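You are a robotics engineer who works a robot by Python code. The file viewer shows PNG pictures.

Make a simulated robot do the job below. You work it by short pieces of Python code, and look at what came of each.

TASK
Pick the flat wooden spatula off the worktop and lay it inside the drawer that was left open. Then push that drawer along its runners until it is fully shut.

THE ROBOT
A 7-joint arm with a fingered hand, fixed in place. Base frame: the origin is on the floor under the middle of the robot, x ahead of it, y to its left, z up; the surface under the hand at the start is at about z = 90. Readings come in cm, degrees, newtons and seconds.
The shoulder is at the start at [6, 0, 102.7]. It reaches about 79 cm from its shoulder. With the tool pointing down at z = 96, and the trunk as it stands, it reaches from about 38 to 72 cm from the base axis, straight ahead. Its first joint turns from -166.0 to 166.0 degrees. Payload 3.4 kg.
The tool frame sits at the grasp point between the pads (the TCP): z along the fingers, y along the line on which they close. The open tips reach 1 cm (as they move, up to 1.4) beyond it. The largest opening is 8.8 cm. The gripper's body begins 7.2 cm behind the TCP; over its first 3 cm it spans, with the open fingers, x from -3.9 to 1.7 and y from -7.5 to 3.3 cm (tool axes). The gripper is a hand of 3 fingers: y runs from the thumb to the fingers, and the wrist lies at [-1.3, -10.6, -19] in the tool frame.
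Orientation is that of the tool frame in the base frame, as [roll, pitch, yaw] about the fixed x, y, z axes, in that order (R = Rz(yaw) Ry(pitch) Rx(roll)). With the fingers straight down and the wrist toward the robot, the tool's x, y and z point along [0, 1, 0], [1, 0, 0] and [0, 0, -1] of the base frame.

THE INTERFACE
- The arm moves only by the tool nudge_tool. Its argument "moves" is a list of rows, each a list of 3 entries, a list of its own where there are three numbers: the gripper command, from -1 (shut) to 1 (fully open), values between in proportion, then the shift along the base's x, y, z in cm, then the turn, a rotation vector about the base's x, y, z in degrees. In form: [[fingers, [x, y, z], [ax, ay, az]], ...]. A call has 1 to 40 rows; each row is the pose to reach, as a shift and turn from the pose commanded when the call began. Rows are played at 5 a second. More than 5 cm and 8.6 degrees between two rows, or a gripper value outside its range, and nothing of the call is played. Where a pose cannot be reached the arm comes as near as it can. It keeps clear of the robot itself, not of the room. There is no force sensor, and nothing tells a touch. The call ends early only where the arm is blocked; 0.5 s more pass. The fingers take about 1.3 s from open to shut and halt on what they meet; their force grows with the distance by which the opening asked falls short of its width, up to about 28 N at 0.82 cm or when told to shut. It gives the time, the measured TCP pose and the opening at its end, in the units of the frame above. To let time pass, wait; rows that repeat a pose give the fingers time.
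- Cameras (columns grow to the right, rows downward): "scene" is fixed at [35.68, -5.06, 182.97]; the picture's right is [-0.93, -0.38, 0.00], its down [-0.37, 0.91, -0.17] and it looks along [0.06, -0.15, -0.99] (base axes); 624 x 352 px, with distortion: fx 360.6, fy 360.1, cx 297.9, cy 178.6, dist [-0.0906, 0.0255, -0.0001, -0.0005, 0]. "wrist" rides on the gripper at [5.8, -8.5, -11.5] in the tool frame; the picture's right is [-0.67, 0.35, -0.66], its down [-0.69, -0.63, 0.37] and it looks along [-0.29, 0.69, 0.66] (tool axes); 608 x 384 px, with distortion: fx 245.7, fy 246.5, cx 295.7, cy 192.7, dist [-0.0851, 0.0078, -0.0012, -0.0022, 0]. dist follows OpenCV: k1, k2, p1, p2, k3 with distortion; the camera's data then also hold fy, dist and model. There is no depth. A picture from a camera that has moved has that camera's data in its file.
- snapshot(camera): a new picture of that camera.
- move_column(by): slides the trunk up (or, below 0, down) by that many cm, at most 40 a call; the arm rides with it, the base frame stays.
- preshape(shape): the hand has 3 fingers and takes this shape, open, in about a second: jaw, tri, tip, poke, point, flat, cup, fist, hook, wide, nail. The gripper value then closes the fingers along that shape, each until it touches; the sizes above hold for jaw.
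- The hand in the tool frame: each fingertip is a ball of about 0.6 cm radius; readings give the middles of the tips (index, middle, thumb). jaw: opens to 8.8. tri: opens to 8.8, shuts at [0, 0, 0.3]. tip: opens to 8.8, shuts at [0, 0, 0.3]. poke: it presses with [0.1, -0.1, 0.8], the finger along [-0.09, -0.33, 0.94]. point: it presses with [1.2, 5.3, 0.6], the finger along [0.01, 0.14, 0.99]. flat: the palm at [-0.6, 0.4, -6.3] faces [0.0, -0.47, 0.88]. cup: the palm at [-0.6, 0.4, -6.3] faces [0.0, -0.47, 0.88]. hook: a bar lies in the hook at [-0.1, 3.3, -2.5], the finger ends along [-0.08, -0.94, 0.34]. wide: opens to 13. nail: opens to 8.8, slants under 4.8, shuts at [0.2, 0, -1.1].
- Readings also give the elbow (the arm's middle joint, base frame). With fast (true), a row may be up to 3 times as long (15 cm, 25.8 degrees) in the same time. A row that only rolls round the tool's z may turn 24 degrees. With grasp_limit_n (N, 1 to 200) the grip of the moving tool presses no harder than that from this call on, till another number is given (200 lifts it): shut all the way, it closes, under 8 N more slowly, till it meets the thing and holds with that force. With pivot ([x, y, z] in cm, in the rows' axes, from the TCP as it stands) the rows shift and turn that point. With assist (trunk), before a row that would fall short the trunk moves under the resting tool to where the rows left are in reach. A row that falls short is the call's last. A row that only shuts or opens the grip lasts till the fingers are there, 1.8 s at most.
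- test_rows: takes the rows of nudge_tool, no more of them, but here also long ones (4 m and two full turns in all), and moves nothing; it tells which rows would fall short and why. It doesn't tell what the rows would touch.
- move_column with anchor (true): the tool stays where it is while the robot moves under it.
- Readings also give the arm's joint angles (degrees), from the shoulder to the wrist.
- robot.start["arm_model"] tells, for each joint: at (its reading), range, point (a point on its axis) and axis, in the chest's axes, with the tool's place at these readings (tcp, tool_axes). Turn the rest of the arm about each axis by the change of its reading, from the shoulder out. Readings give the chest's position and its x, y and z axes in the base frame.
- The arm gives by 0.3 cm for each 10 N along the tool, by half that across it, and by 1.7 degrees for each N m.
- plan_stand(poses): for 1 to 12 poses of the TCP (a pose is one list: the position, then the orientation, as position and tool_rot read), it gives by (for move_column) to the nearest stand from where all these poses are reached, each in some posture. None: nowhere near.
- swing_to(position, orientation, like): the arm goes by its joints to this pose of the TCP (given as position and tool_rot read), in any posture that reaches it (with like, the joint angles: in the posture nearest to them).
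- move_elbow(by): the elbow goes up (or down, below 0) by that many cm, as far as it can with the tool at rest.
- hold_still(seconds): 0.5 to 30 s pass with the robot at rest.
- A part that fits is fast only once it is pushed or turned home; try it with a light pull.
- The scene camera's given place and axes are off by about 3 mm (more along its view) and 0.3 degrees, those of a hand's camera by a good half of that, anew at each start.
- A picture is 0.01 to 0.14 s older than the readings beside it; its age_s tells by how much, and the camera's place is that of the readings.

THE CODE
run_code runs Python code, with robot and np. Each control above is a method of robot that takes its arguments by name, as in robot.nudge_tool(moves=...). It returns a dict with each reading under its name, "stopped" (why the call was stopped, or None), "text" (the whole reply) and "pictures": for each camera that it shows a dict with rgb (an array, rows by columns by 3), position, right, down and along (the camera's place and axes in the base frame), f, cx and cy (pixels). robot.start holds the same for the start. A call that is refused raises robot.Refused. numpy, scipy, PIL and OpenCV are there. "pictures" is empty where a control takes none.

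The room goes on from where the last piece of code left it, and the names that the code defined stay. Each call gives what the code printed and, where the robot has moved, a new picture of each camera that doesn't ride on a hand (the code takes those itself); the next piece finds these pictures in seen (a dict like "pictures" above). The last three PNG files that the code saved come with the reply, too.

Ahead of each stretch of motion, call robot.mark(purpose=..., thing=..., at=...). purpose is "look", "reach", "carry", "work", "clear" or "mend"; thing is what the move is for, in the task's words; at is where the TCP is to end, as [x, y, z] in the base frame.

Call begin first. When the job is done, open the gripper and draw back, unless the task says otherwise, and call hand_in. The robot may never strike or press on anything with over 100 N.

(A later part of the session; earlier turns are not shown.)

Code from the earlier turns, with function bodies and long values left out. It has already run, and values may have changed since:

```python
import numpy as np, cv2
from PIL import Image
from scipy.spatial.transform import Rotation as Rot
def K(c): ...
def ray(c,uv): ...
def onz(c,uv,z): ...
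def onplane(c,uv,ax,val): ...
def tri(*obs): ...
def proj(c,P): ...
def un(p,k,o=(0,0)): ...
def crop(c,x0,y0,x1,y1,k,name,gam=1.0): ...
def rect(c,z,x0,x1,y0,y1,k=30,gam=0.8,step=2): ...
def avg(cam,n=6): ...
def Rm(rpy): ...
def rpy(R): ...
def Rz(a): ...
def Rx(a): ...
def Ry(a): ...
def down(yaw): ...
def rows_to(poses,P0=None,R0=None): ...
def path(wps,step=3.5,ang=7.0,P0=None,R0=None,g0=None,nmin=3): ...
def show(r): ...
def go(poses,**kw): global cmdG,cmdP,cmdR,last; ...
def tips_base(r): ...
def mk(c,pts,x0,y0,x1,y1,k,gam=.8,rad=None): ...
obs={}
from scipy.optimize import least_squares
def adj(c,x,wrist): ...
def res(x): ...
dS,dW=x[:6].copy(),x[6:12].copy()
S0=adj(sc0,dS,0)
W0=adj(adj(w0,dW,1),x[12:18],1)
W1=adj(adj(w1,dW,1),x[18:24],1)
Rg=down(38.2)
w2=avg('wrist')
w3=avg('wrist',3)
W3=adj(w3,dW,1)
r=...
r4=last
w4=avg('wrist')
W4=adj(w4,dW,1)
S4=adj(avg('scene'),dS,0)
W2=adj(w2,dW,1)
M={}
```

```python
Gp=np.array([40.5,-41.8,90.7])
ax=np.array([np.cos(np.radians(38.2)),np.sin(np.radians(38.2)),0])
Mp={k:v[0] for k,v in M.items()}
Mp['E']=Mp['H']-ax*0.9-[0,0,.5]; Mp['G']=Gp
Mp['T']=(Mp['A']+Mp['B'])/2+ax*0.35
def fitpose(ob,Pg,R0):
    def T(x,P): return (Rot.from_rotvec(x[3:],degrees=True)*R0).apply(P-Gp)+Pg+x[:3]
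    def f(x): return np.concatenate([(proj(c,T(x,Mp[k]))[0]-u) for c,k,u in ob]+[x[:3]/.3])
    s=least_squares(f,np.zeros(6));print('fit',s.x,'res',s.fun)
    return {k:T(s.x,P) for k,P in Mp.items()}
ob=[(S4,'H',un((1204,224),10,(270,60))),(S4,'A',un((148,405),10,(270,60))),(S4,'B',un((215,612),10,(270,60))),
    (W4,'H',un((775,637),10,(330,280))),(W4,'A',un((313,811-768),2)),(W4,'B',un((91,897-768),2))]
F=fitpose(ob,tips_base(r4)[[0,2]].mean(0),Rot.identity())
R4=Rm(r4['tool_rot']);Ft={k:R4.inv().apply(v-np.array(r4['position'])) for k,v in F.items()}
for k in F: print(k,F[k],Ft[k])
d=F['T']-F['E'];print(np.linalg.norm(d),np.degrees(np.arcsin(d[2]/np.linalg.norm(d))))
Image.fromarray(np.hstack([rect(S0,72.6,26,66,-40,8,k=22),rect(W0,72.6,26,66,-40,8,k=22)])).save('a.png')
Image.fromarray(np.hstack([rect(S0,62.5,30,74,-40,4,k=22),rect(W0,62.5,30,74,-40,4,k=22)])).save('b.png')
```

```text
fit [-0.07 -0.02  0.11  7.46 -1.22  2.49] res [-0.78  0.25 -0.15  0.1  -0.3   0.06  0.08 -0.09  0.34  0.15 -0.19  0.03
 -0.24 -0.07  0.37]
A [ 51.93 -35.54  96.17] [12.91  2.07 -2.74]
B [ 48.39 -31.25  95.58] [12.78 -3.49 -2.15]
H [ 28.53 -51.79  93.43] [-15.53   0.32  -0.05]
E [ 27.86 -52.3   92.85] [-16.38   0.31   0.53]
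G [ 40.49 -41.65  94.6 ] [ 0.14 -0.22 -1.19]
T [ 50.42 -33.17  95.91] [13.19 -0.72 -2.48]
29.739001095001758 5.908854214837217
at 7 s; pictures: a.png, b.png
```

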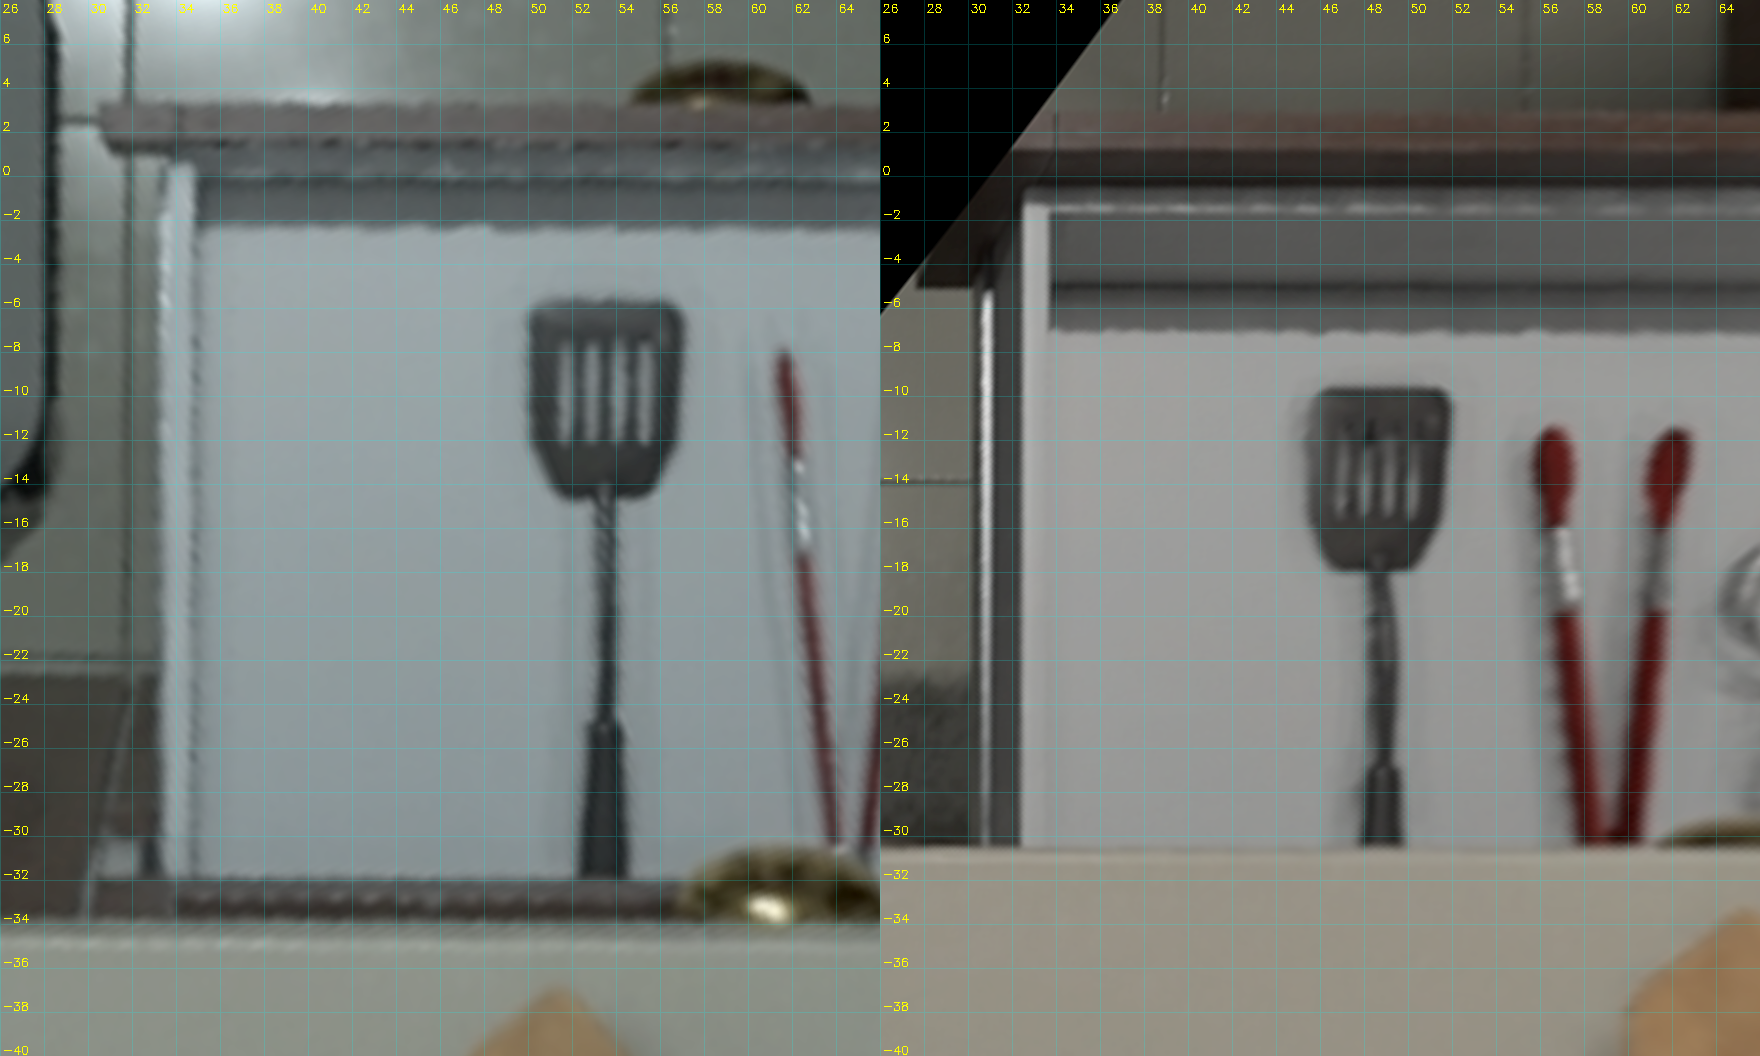

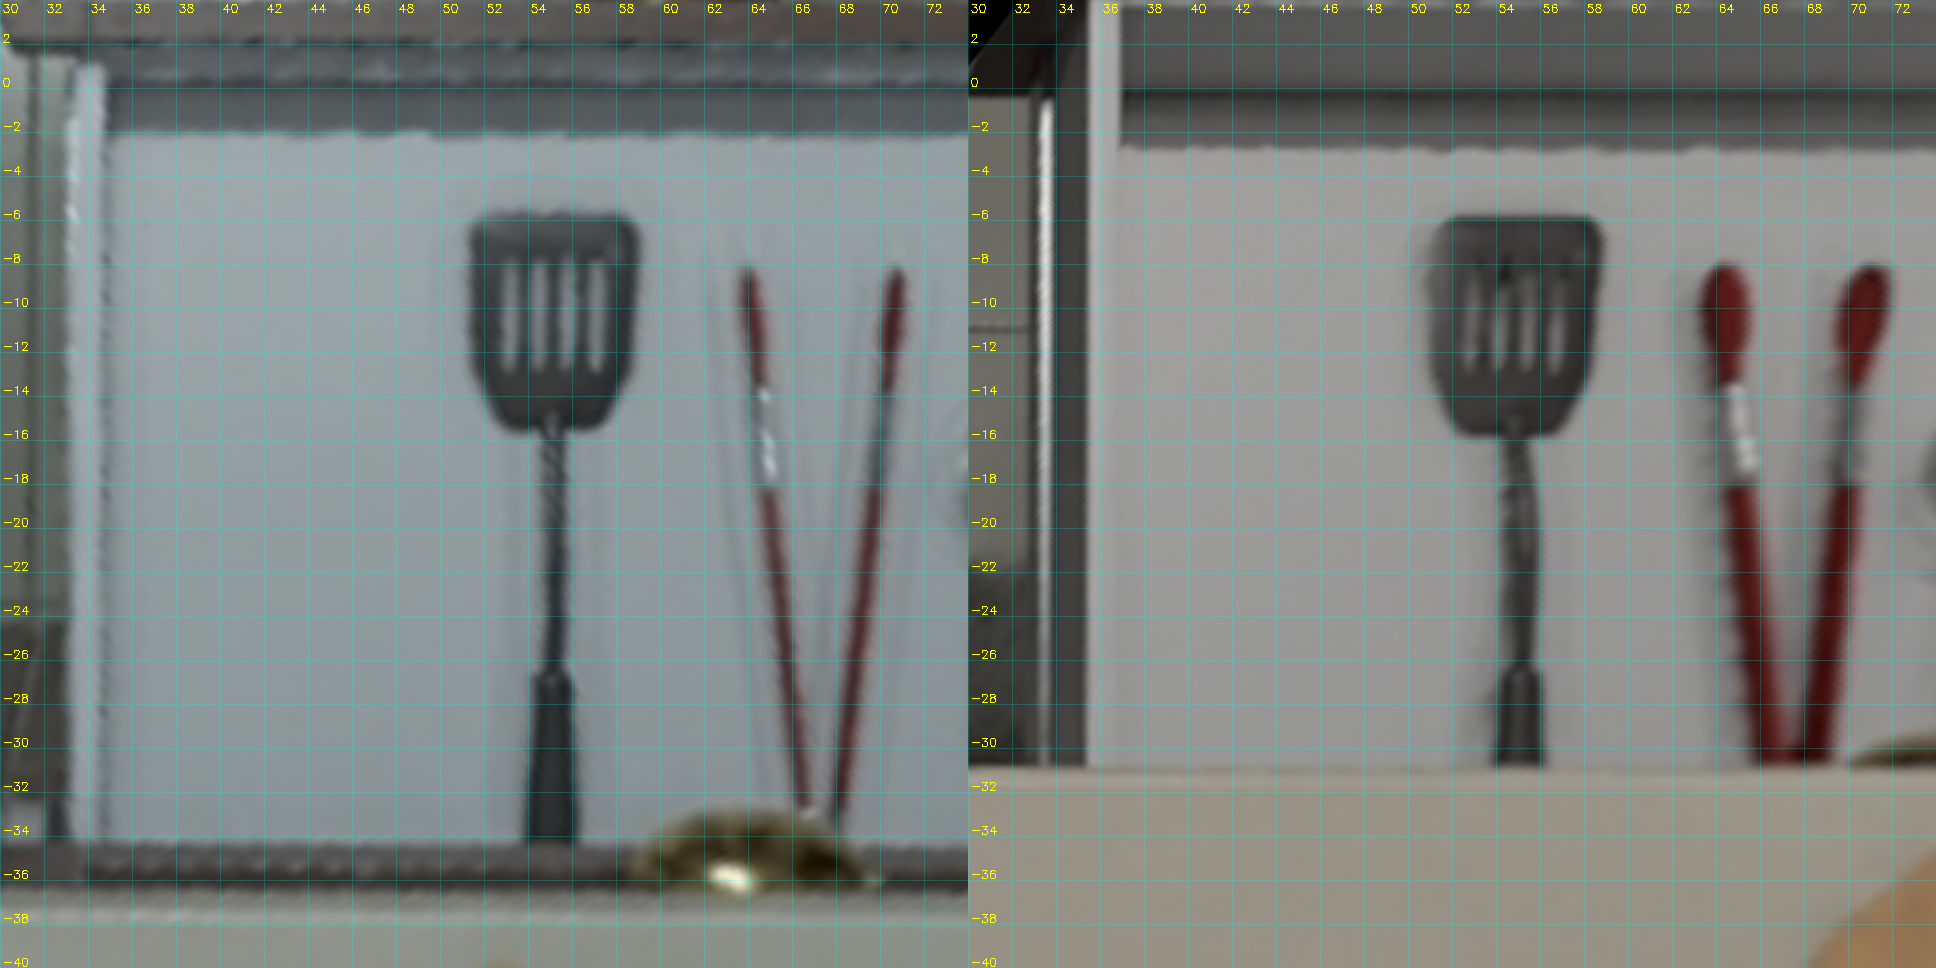

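```python
ps=path([(-1,[40.9,-37.5,96.0],down(43)),(-1,[42.5,-23,96.5],down(68)),(-1,[43.5,-11.8,94.0],down(86)),(-1,[43.6,-10.3,88.5],down(88)),(-1,[43.6,-11.3,79.0],down(88))],step=3.0,ang=6)
for g,p,R in ps: print(p,rpy(R),'E',p+R.apply(Ft['E']),'T',p+R.apply(Ft['T']))
t=robot.test_rows(moves=rows_to(ps));print(t['text'])
```

```text
[ 40.51 -40.95  94.26] [180.     0.    39.14] E [ 28.01 -51.52  93.73] T [ 50.29 -32.06  96.74]
[ 40.74 -38.93  95.58] [180.     0.    41.28] E [ 28.64 -49.97  95.05] T [ 50.18 -29.68  98.06]
[ 41.05 -36.17  96.1 ] [180.    0.   44.8] E [ 29.65 -47.93  95.57] T [ 49.9  -26.36  98.58]
[ 41.37 -33.35  96.27] [180.    0.   49.3] E [ 30.93 -45.96  95.73] T [ 49.43 -22.87  98.74]
[ 41.69 -30.52  96.38] [180.     0.    54.35] E [ 32.4  -44.01  95.85] T [ 48.8  -19.38  98.86]
[ 42.01 -27.69  96.45] [180.     0.    59.62] E [ 33.99 -41.97  95.92] T [ 48.06 -15.94  98.93]
[ 42.31 -24.86  96.49] [180.    0.   64.8] E [ 35.62 -39.81  95.96] T [ 47.28 -12.61  98.97]
[ 42.59 -22.02  96.48] [180.     0.    69.62] E [ 37.18 -37.48  95.95] T [46.51 -9.4  98.96]
[ 42.86 -19.2   96.24] [180.     0.    74.27] E [ 38.72 -35.04  95.7 ] T [45.74 -6.3  98.71]
[ 43.11 -16.4   95.77] [180.     0.    78.81] E [ 40.24 -32.52  95.24] T [44.96 -3.32 98.25]
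[ 43.35 -13.67  95.01] [-180.      0.     83.18] E [ 41.71 -29.96  94.48] T [44.2  -0.48 97.49]
[ 43.53 -11.41  93.42] [180.     0.    86.54] E [ 42.85 -27.77  92.89] T [43.6   1.81 95.9 ]
[ 43.58 -10.55  90.71] [180.     0.    87.68] E [ 43.23 -26.92  90.18] T [43.4   2.66 93.19]
[ 43.6  -10.3   87.88] [-180.    0.   88.] E [ 43.34 -26.68  87.35] T [43.34  2.91 90.36]
[ 43.6  -10.35  85.03] [-180.    0.   88.] E [ 43.34 -26.73  84.5 ] T [43.34  2.86 87.51]
[ 43.6 -10.6  82.2] [-180.    0.   88.] E [ 43.34 -26.97  81.66] T [43.34  2.61 84.67]
[ 43.6  -11.03  79.96] [-180.    0.   88.] E [ 43.34 -27.41  79.43] T [43.34  2.18 82.44]
[ 43.6 -11.3  79. ] [-180.    0.   88.] E [ 43.34 -27.68  78.47] T [43.34  1.91 81.48]
every row is in reach
fingertips at the last pose, as now bent (base frame): [[44.5, -10.9, 80.0], [43.5, -11.9, 83.8], [42.5, -11.0, 80.2]]
at 7 s; pictures: scene
```

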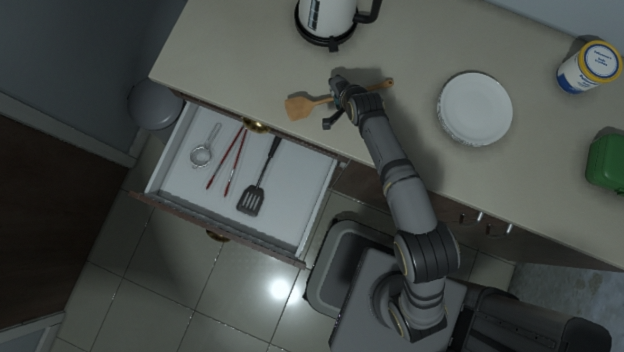

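```python
r5=go(ps,grasp_limit_n=8)
W5=adj(avg('wrist'),dW,1);S5=adj(avg('scene'),dS,0)
R5=Rm(r5['tool_rot']);P5={k:np.array(r5['position'])+R5.apply(v) for k,v in Ft.items()}
Image.fromarray(mk(W5,list(P5.values()),0,0,608,384,3,gam=.7)).save('a.png')
Image.fromarray(mk(S5,list(P5.values()),200,120,400,290,6,gam=.7)).save('b.png')
```

```text
{'t': 11.3, 'position': [43.82, -11.25, 79.02], 'tool_rot': [-180.0, -0.1, 87.8], 'opening': 0.62, 'fingertips': [[0.32, 0.71, -1.08], [-0.7, -0.22, -4.91], [0.2, -1.02, -1.2]], 'joint angles': [27.9, 24.7, 3.9, 131.0, 130.5, 15.6, -150.5], 'elbow': [18.51, -6.47, 124.98], 'chest position': [-0.11, -0.07, 102.74], 'stopped': None}
at 11 s; pictures: scene, a.png, b.png
```

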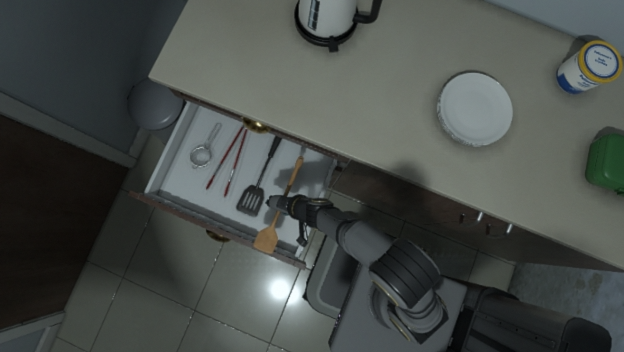

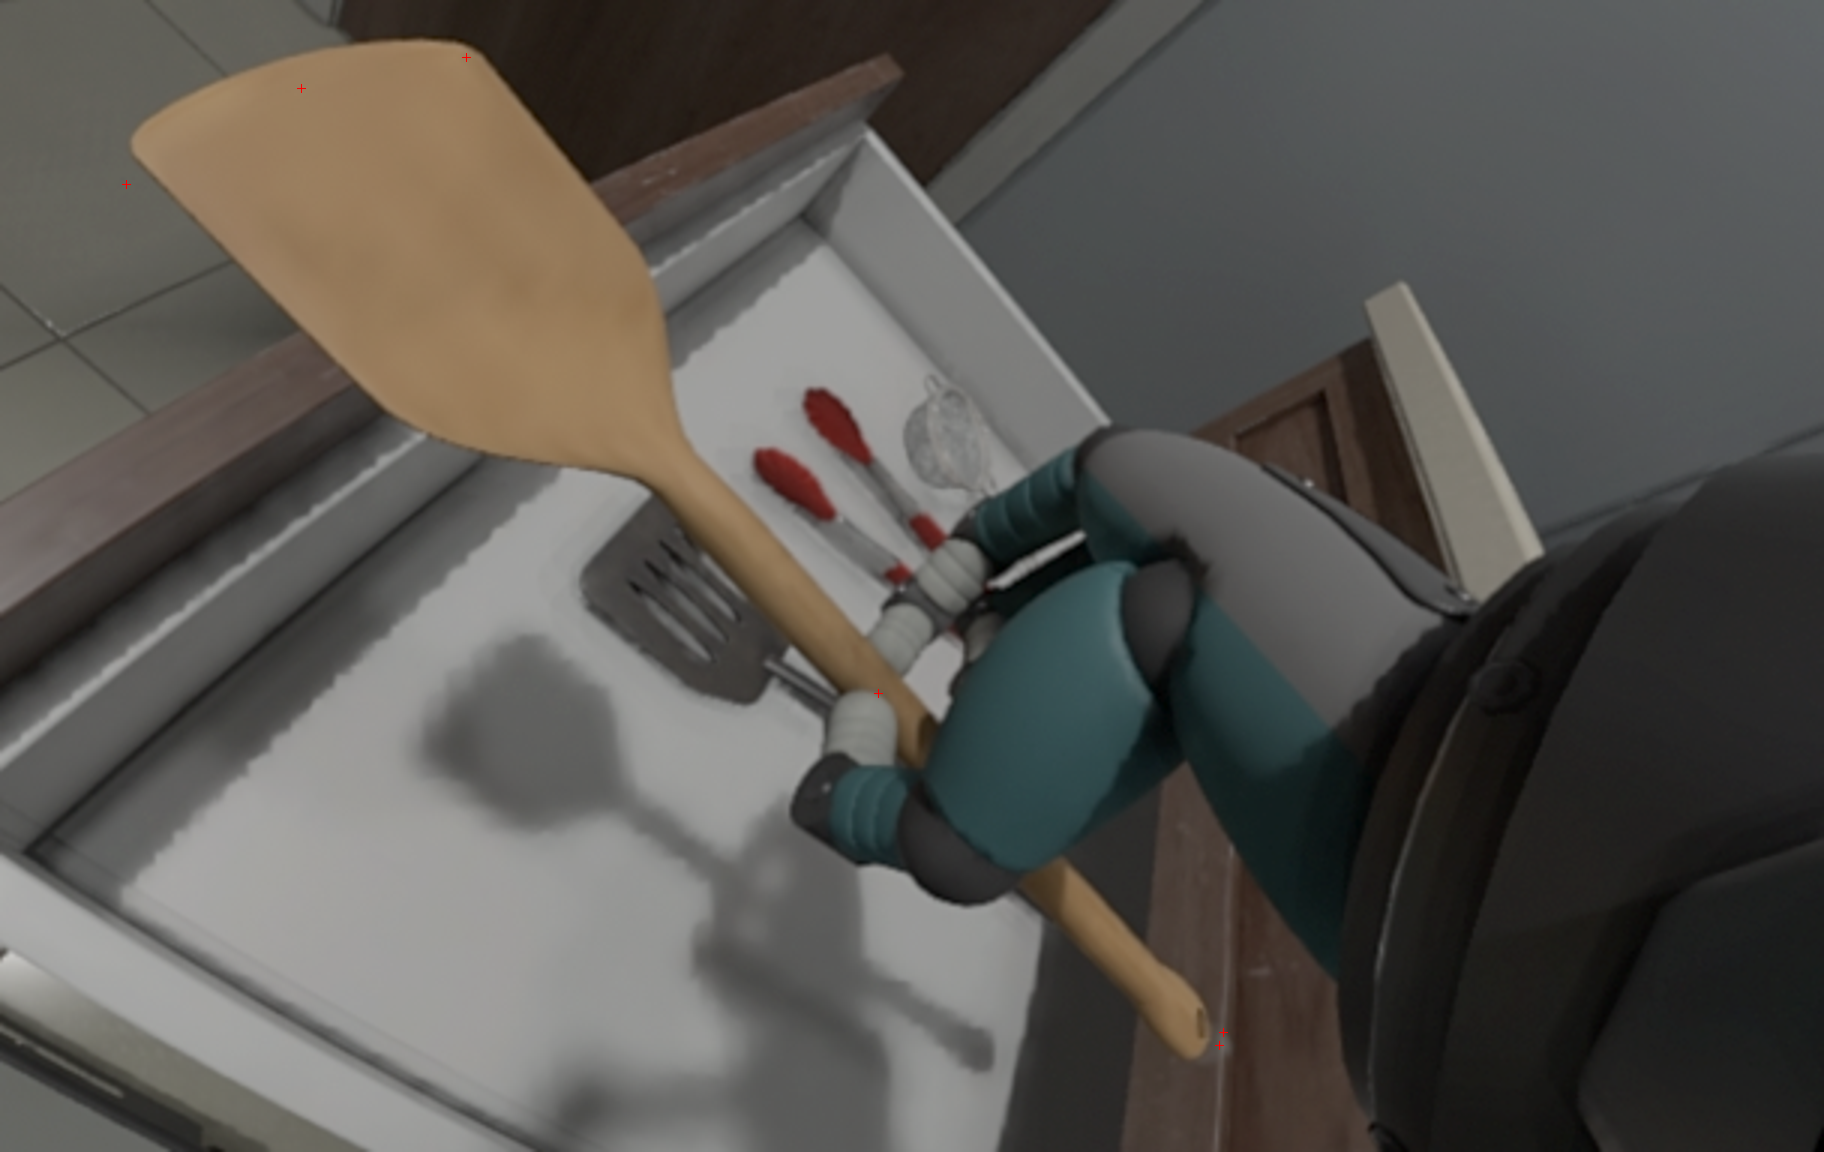

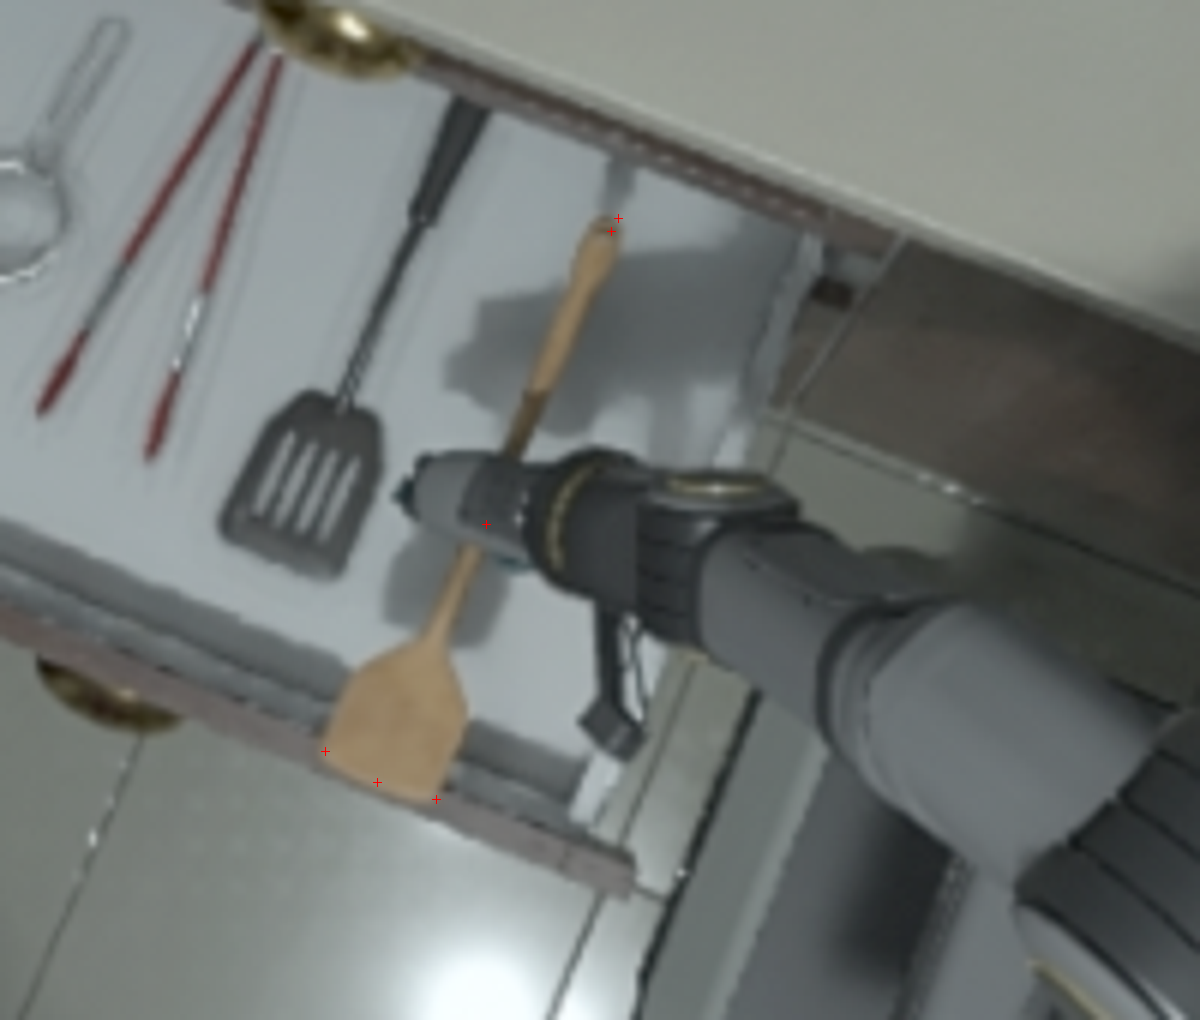

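```python
ob=[(S5,'H',un((605,228),6,(200,120))),(S5,'A',un((321,752),6,(200,120))),(S5,'B',un((431,803),6,(200,120))),
    (W5,'H',un((1202,1023),3)),(W5,'A',un((476,47),3)),(W5,'B',un((132,143),3))]
F=fitpose(ob,tips_base(r5)[[0,2]].mean(0),R5*Rg.inv())
Ft={k:R5.inv().apply(v-np.array(r5['position'])) for k,v in F.items()}
for k in F: print(k,F[k],Ft[k])
d=F['T']-F['E'];print(np.linalg.norm(d),np.degrees(np.arcsin(d[2]/np.linalg.norm(d))))
print('floor far corner',tri((W5,un((803,215),3)),(W0,un((950,260),5,(0,20))),(S0,un((190,665),5,(120,60)))))
print('rim far corner',tri((W5,un((866,133),3)),(W0,un((985,175),5,(0,20)))))
print('front far corner out',tri((W5,un((888,53),3)),(W0,un((1017,95),5,(0,20)))))
print('front far corner in',tri((W5,un((904,73),3)),(W0,un((1033,115),5,(0,20)))))
print('top corner',tri((W5,un((1404,283),3)),(W0,un((622,168),2))))
print('near floor corner',[onz(W5,un((25,853),3),z) for z in (61,61.5,62,62.5)])
print('front wall/floor line', [onplane(W5,un((250,665),3),1,y) for y in (-.2,0,.2)])
print('upper front lower edge',[onz(W5,un(p,3),72.7) for p in ((1160,790),(1140,980),(1122,1140))])
crop(W5,330,250,480,384,8,'a.png',.6)
Image.fromarray(np.hstack([rect(c,61.8,30,60,-40,6,k=20) for c in (S0,W0,W5)])).save('b.png')
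```

```text
fit [ 0.04 -0.1   0.01  7.95  9.81  3.06] res [ 0.21  0.93  0.27 -0.22  0.57 -0.91  0.06  0.16 -0.75 -0.4   0.52  0.07
  0.14 -0.32  0.05]
A [46.46  1.56 82.  ] [12.9   2.14 -2.95]
B [40.87  1.58 81.89] [12.71 -3.44 -2.85]
H [ 43.75 -26.7   78.4 ] [-15.44   0.53   0.59]
E [ 43.67 -27.53  77.79] [-16.27   0.47   1.2 ]
G [ 43.72 -11.08  80.17] [ 0.17 -0.11 -1.15]
T [43.66  1.92 81.99] [13.16 -0.66 -2.95]
29.739001095001758 8.120282608743247
floor far corner (array([85.87, -0.38, 62.  ]), [0.24, 0.23, 0.37])
rim far corner (array([85.35,  0.2 , 69.63]), [0.07, 0.07])
front far corner out (array([89.96,  2.91, 72.4 ]), [0.03, 0.03])
front far corner in (array([89.63,  1.29, 72.48]), [0.02, 0.02])
top corner (array([ 90.87, -30.33,  89.94]), [0.01, 0.01])
near floor corner [array([34.69,  0.33, 61.  ]), array([34.7 ,  0.24, 61.5 ]), array([34.71,  0.14, 62.  ]), array([34.72,  0.05, 62.5 ])]
front wall/floor line [array([41.87, -0.2 , 62.16]), array([42.13,  0.  , 61.02]), array([42.39,  0.2 , 59.89])]
upper front lower edge [array([ 56.48, -31.72,  72.7 ]), array([ 47.41, -31.73,  72.7 ]), array([ 41.64, -31.85,  72.7 ])]
at 11 s; pictures: a.png, b.png
```

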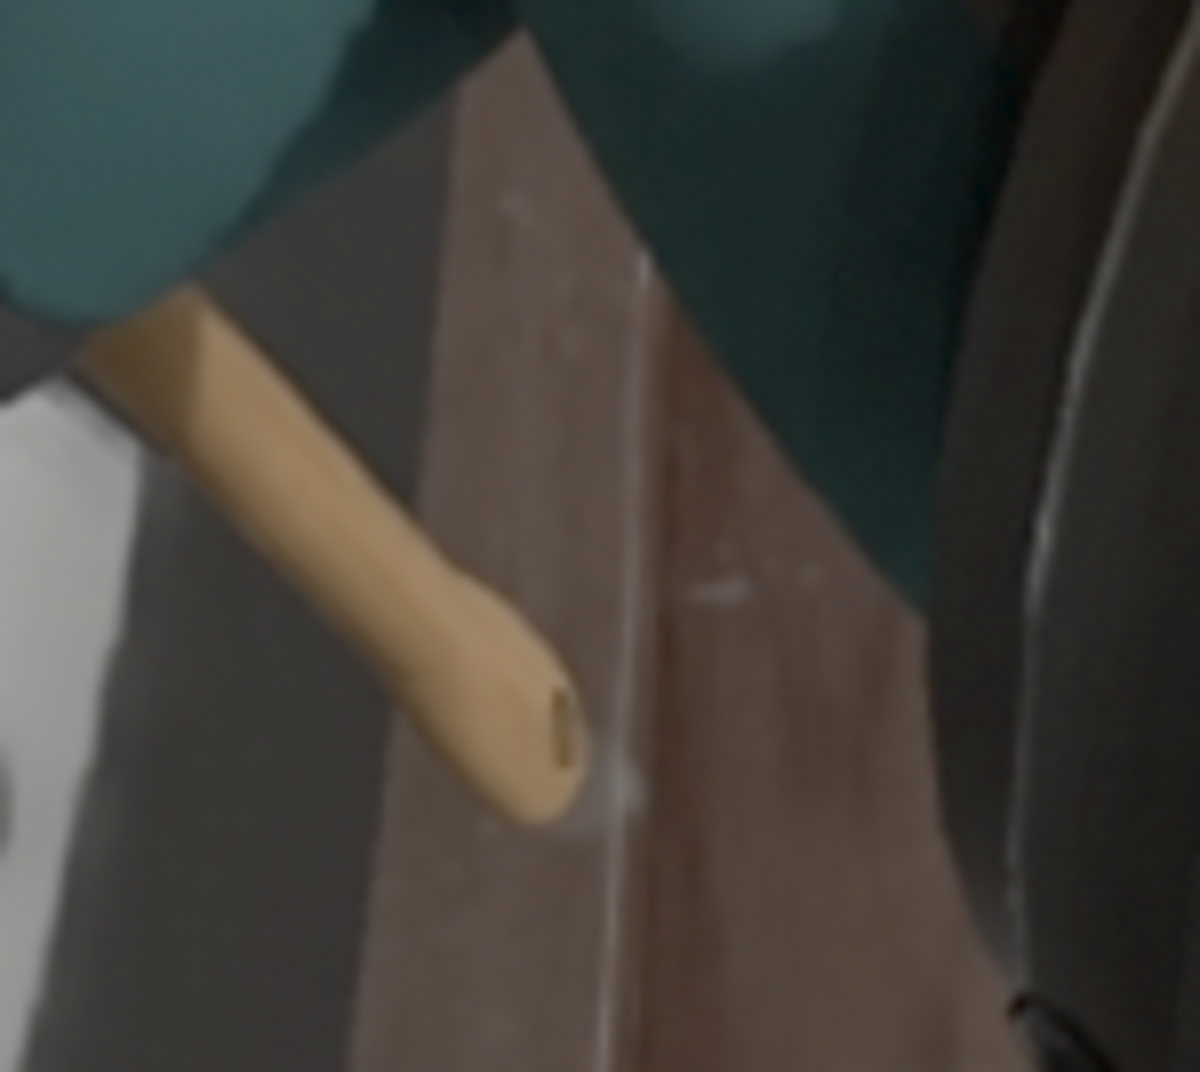

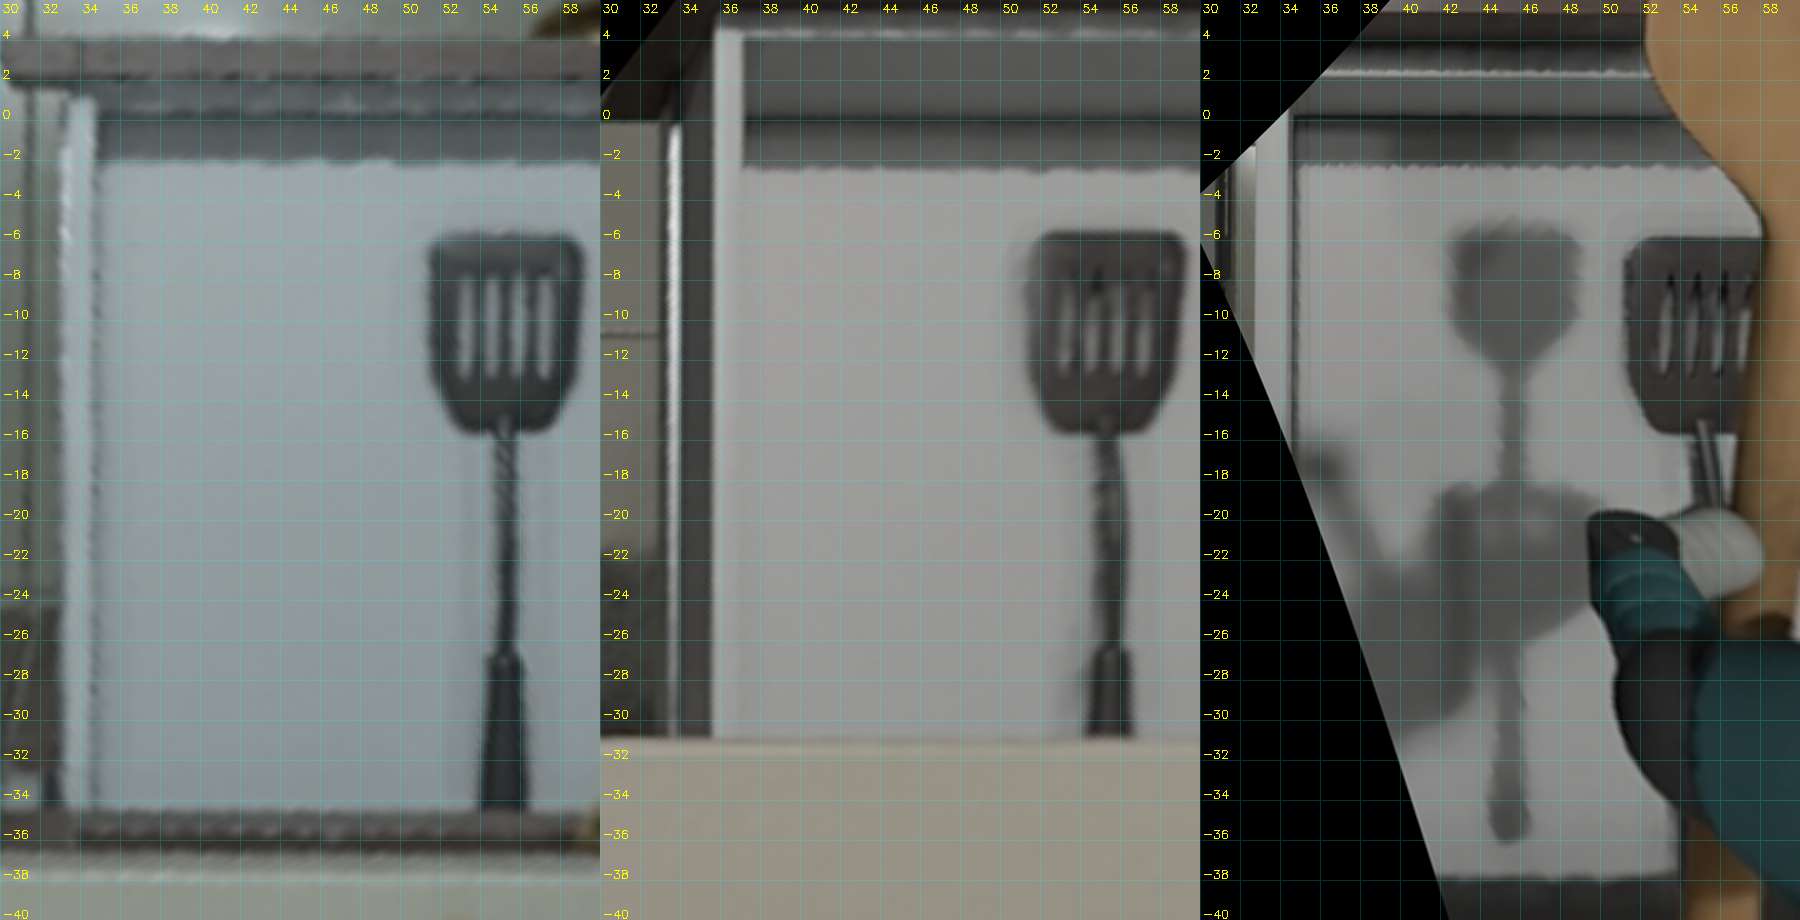

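```python
Rp=Rx(-6.5)*down(88)
wp=[(-1,[44.5,-13.3,74],down(88)),(-1,[45.0,-15.4,69.8],down(88)),(-1,[45.1,-16.5,65.5],Rx(-3.5)*down(88)),(-1,[45.1,-16.7,62.6],Rp)]
ps=path(wp,step=2.2,ang=4)+[(-1,np.array([45.1,-16.7,62.0]),Rp),(-1,np.array([45.1,-16.7,61.55]),Rp)]
for g,p,R in ps: print(p,rpy(R),'E',p+R.apply(Ft['E']),'T',p+R.apply(Ft['T']),'cam',p+R.apply([5.8,-8.5,-11.5]))
print(robot.test_rows(moves=rows_to(ps))['text'])
for nm,Rq,xq in [('45',Rx(-30)*down(45),50),('60',Rx(-35)*down(60),50),('30',Rx(-30)*down(30),48)]:
    ex=[(0,[45.1,-15,77],Rp),(0,[47,8,78],Rq),(0,[xq,8,68],Rq),(0,[xq,-32,68],Rq)]
    print(nm,robot.test_rows(moves=rows_to(ps+ex))['text'])
```

```text
[ 43.78 -11.61  78.14] [-180.    0.   88.] E [ 43.69 -27.89  76.94] T [43.58  1.56 81.09] cam [35.49 -5.52 89.64]
[ 44.09 -12.23  76.51] [-180.    0.   88.] E [ 44.   -28.51  75.31] T [43.89  0.94 79.46] cam [35.8  -6.14 88.01]
[ 44.41 -13.03  74.62] [-180.    0.   88.] E [ 44.32 -29.3   73.42] T [44.21  0.14 77.57] cam [36.12 -6.93 86.12]
[ 44.68 -13.92  72.77] [-180.    0.   88.] E [ 44.59 -30.2   71.57] T [44.48 -0.75 75.72] cam [36.39 -7.83 84.27]
[ 44.92 -14.91  70.96] [-180.    0.   88.] E [ 44.82 -31.19  69.76] T [44.71 -1.74 73.91] cam [36.63 -8.82 82.46]
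[ 45.03 -15.66  69.03] [179.99   0.2   88.  ] E [ 44.94 -31.94  67.89] T [44.83 -2.48 71.93] cam [36.74 -9.53 80.51]
[ 45.08 -16.23  67.03] [179.93   1.92  88.  ] E [ 44.99 -32.54  66.38] T [44.88 -2.97 69.54] cam [36.79 -9.76 78.32]
[ 45.1  -16.55  64.98] [179.86   3.99  88.  ] E [ 45.01 -32.88  64.92] T [44.9  -3.21 67.01] cam [36.81 -9.68 76.03]
[ 45.1  -16.68  63.33] [179.8    5.69  87.99] E [ 45.01 -33.    63.75] T [44.9  -3.29 64.95] cam [36.81 -9.48 74.16]
[ 45.1 -16.7  62.6] [179.77   6.5   87.99] E [ 45.01 -33.01  63.25] T [44.9  -3.28 64.04] cam [36.81 -9.34 73.34]
[ 45.1 -16.7  62. ] [179.77   6.5   87.99] E [ 45.01 -33.01  62.65] T [44.9  -3.28 63.44] cam [36.81 -9.34 72.74]
[ 45.1  -16.7   61.55] [179.77   6.5   87.99] E [ 45.01 -33.01  62.2 ] T [44.9  -3.28 62.99] cam [36.81 -9.34 72.29]
every row is in reach
fingertips at the last pose, as now bent (base frame): [[45.9, -16.2, 62.5], [45.0, -16.8, 66.5], [44.1, -16.2, 62.7]]
45 every row is in reach
fingertips at the last pose, as now bent (base frame): [[50.8, -31.7, 69.0], [49.5, -29.8, 72.5], [49.5, -30.5, 68.6]]
60 every row is in reach
fingertips at the last pose, as now bent (base frame): [[50.9, -31.4, 68.9], [49.6, -29.5, 72.3], [49.3, -30.6, 68.6]]
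30 every row is in reach
fingertips at the last pose, as now bent (base frame): [[48.7, -31.8, 69.1], [47.4, -29.6, 72.4], [47.7, -30.4, 68.5]]
at 11 s; pictures: scene
```

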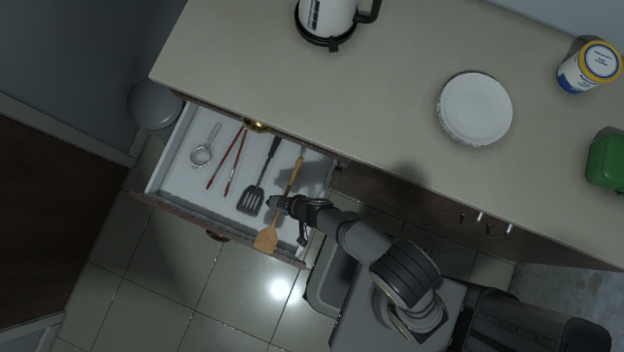

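```python
robot.mark(purpose='carry',thing='flat wooden spatula',at=[45.1,-16.7,61.55])
r6=go(ps)
W6=adj(avg('wrist'),dW,1);S6=adj(avg('scene'),dS,0)
R6=Rm(r6['tool_rot']);P6={k:np.array(r6['position'])+R6.apply(v) for k,v in Ft.items()}
print(P6,tips_base(r6))
Image.fromarray(mk(W6,list(P6.values()),0,0,608,384,3,gam=.7)).save('a.png')
Image.fromarray(mk(S6,list(P6.values()),200,120,400,290,6,gam=.7)).save('b.png')
```

```text
{'t': 14.1, 'position': [45.26, -16.64, 61.59], 'tool_rot': [179.7, 6.6, 88.1], 'opening': 0.53, 'fingertips': [[0.36, 0.73, -1.14], [-0.7, -0.22, -4.91], [0.24, -1.22, -1.18]], 'joint angles': [0.2, 70.6, -26.6, 108.1, 150.2, 40.9, -150.8], 'elbow': [31.44, -1.55, 108.37], 'chest position': [0.0, 0.04, 102.55], 'stopped': None}
{'A': array([47.82, -3.56, 63.05]), 'B': array([42.23, -3.58, 62.94]), 'H': array([ 45.28, -32.06,  62.78]), 'E': array([ 45.2 , -32.95,  62.27]), 'G': array([ 45.15, -16.34,  62.72]), 'T': array([45.03, -3.22, 63.  ])} [[ 46.   -16.18  62.68]
 [ 45.01 -16.76  66.55]
 [ 44.05 -16.23  62.73]]
at 14 s; pictures: scene, a.png, b.png
```

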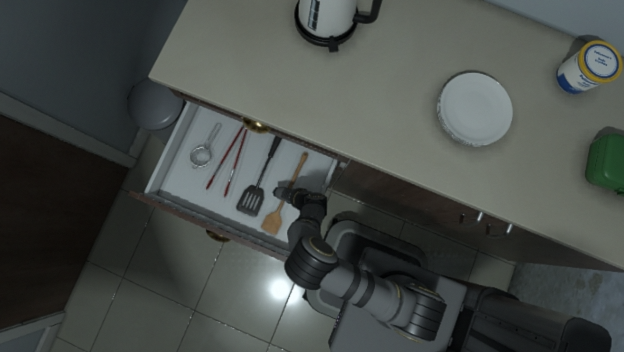

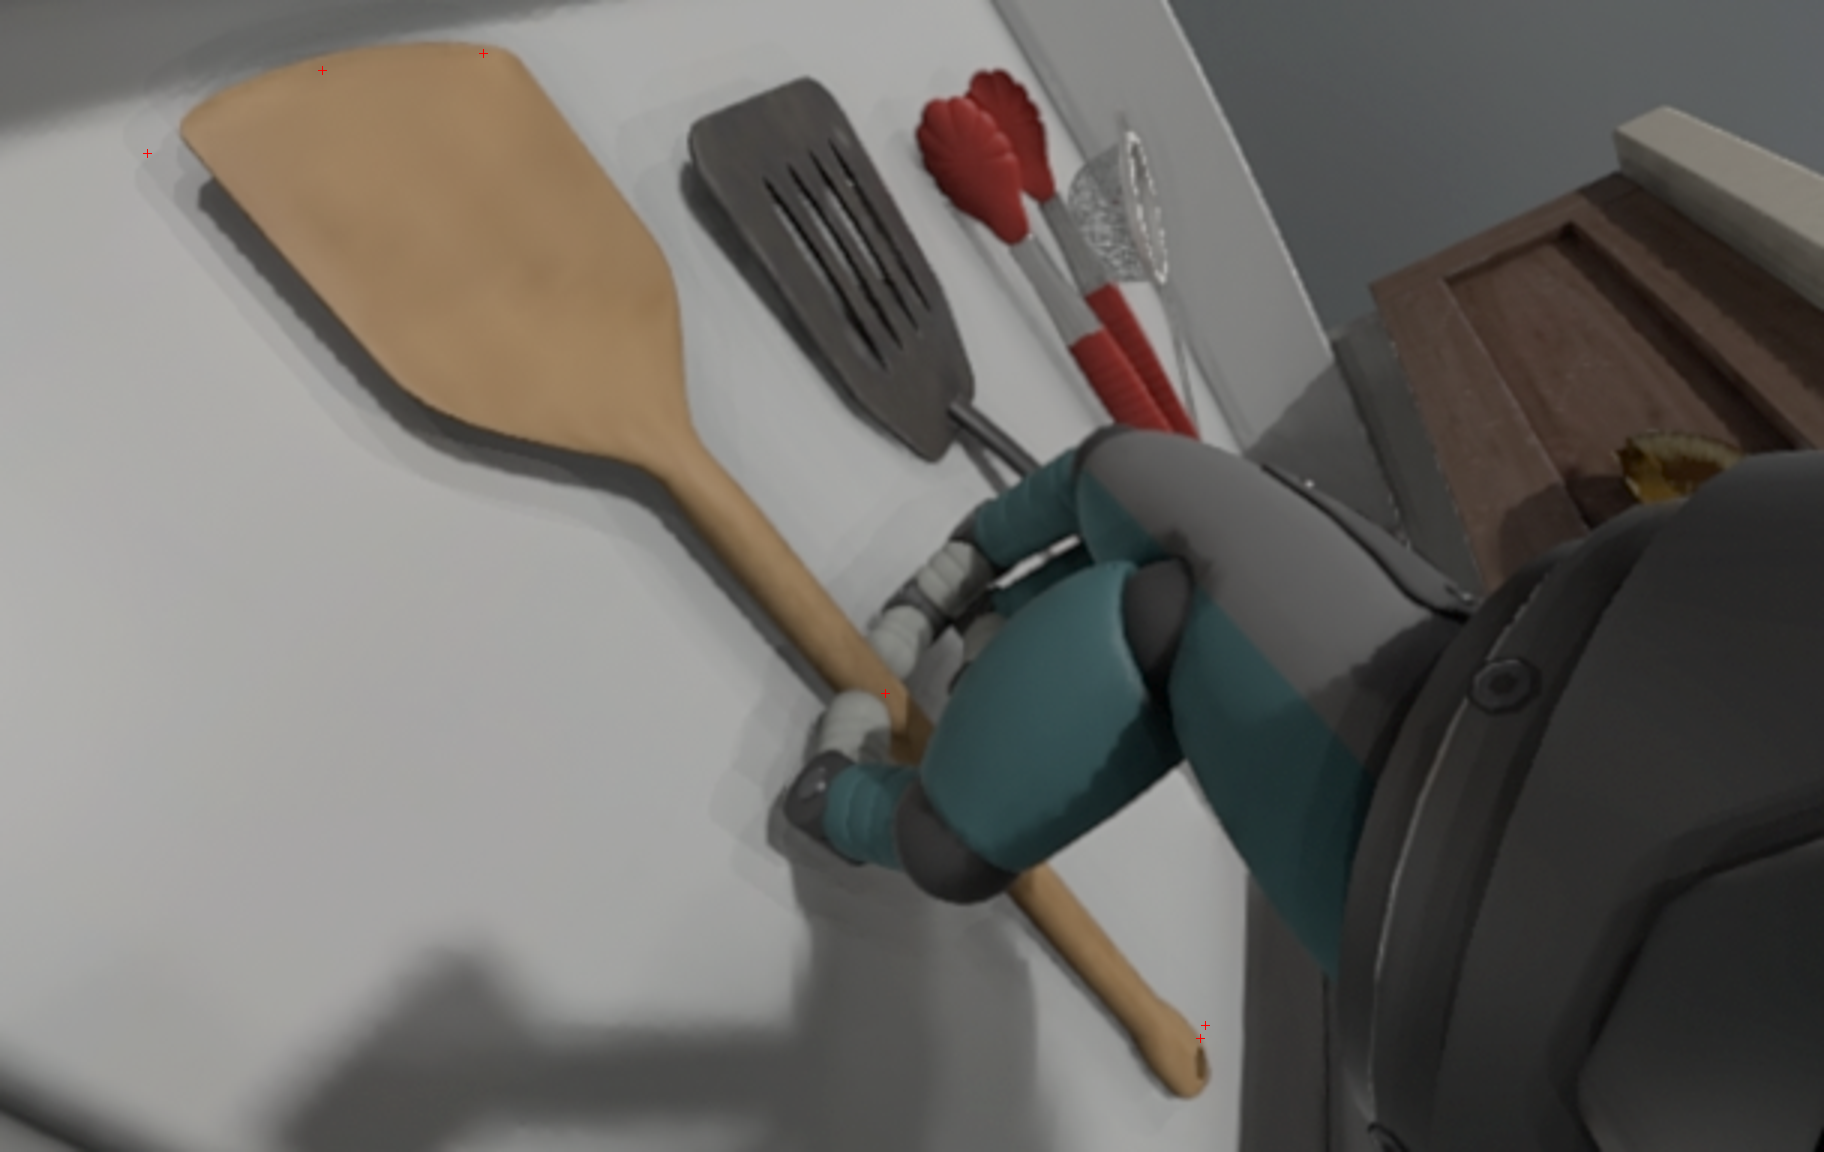

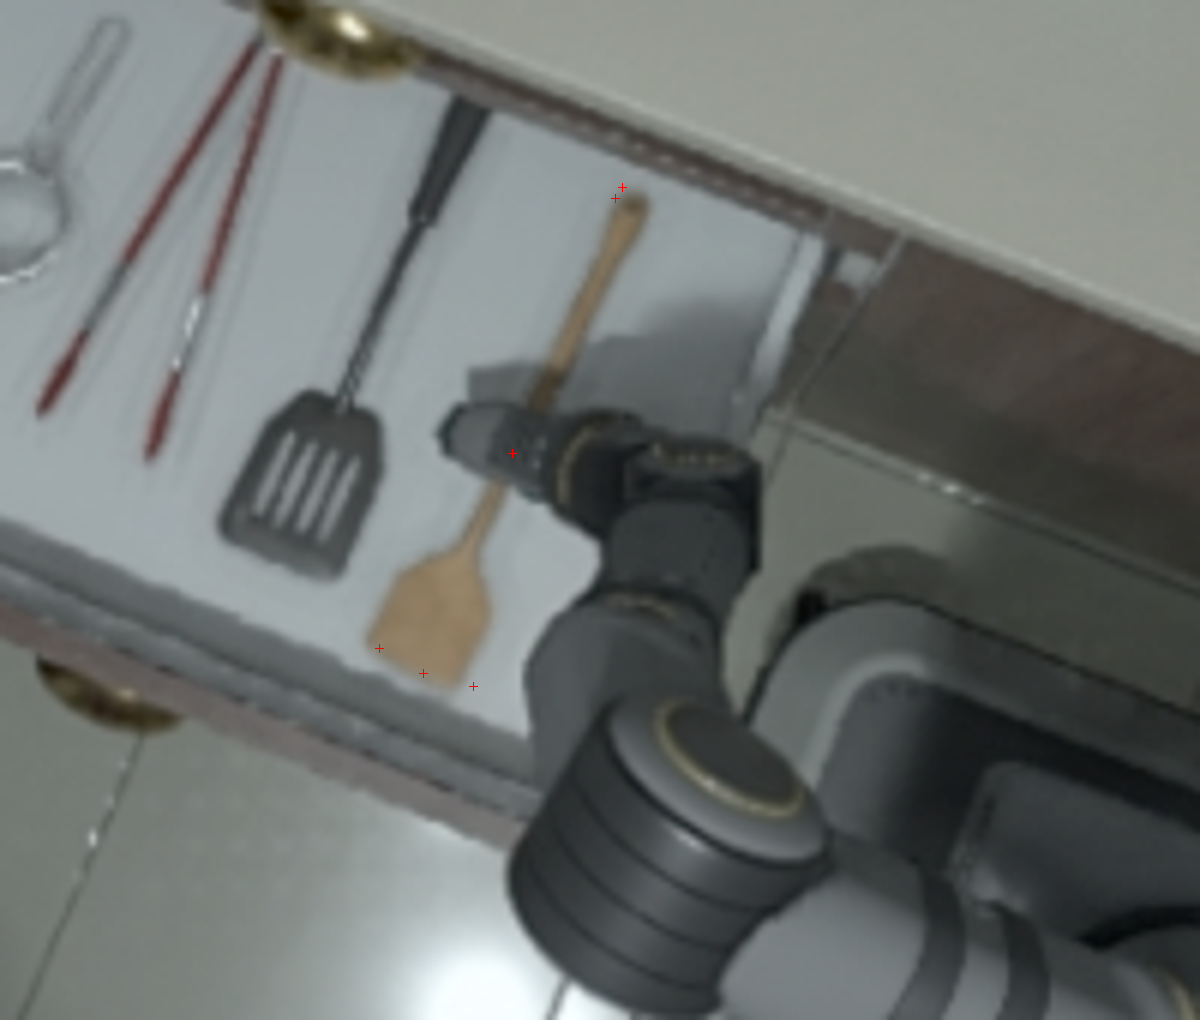

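```python
ob=[(S6,'H',un((633,204),6,(200,120))),(S6,'A',un((366,643),6,(200,120))),(S6,'B',un((454,689),6,(200,120))),
    (W6,'H',un((1201,1063),3)),(W6,'A',un((512,51),3)),(W6,'B',un((180,128),3))]
F=fitpose(ob,tips_base(r6)[[0,2]].mean(0),R6*Rg.inv())
for k in F: print(k,F[k])
for z in (61.2,61.6,62.0):
    print(z,'front shadow W6',onz(W6,un((100,105),3),z),'W5',onz(W5,un((250,768),3),z),'| inner shadow W6',onz(W6,un((1243,1100),3),z),'W5',onz(W5,un((1008,1100),3),z))
print('blk neck',tri((W6,un((952,405),3)),(W5,un((767,660),3)),(S0,un((686,635),5,(120,60)))))
print('upper front far low corner',tri((W6,un((1371,286),3)),(S0,un((245,152),5,(120,60)))),onz(W6,un((1371,286),3),72.7))
print('upper inner panel corner',tri((W6,un((1447,279),3)),(W5,un((1232,432),3))),tri((W6,un((1572,222),3)),(W5,un((1328,388),3))))
print('top corner',tri((W6,un((1666,106),3)),(W5,un((1404,283),3)),(W0,un((622,168),2))))
Image.fromarray(np.hstack([rect(c,61.6,34,62,-42,2,k=20) for c in (S6,W5,W6)])).save('b.png')
```

```text
fit [ 0.03  0.04 -0.08  7.61  7.73 -1.81] res [-0.09  0.74  0.12 -0.14  0.64 -0.41  0.07  0.01 -0.1  -0.07  0.11 -0.
  0.1   0.13 -0.25]
A [48.56 -3.58 62.95]
B [42.99 -3.23 62.63]
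H [ 44.12 -31.85  62.84]
E [ 44.   -32.74  62.33]
G [ 45.05 -16.16  62.63]
T [45.79 -3.06 62.8 ]
61.2 front shadow W6 [43.24 -1.76 61.2 ] W5 [39.64 -2.31 61.2 ] | inner shadow W6 [ 45.52 -39.66  61.2 ] W5 [ 44.31 -38.51  61.2 ]
61.6 front shadow W6 [43.01 -2.02 61.6 ] W5 [39.58 -2.35 61.6 ] | inner shadow W6 [ 45.21 -38.57  61.6 ] W5 [ 44.19 -38.05  61.6 ]
62.0 front shadow W6 [42.78 -2.29 62.  ] W5 [39.52 -2.39 62.  ] | inner shadow W6 [ 44.89 -37.48  62.  ] W5 [ 44.07 -37.6   62.  ]
blk neck (array([ 55.2 , -15.2 ,  61.88]), [0.19, 0.17, 0.31])
upper front far low corner (array([ 92.94, -33.2 ,  72.78]), [0.14, 0.14]) [ 79.89 -27.74  72.7 ]
upper inner panel corner (array([ 85.8 , -31.75,  76.47]), [0.11, 0.11]) (array([ 86.55, -32.26,  83.16]), [0.15, 0.15])
top corner (array([ 91.13, -30.29,  89.87]), [0.19, 0.16, 0.06])
at 14 s; pictures: b.png
```

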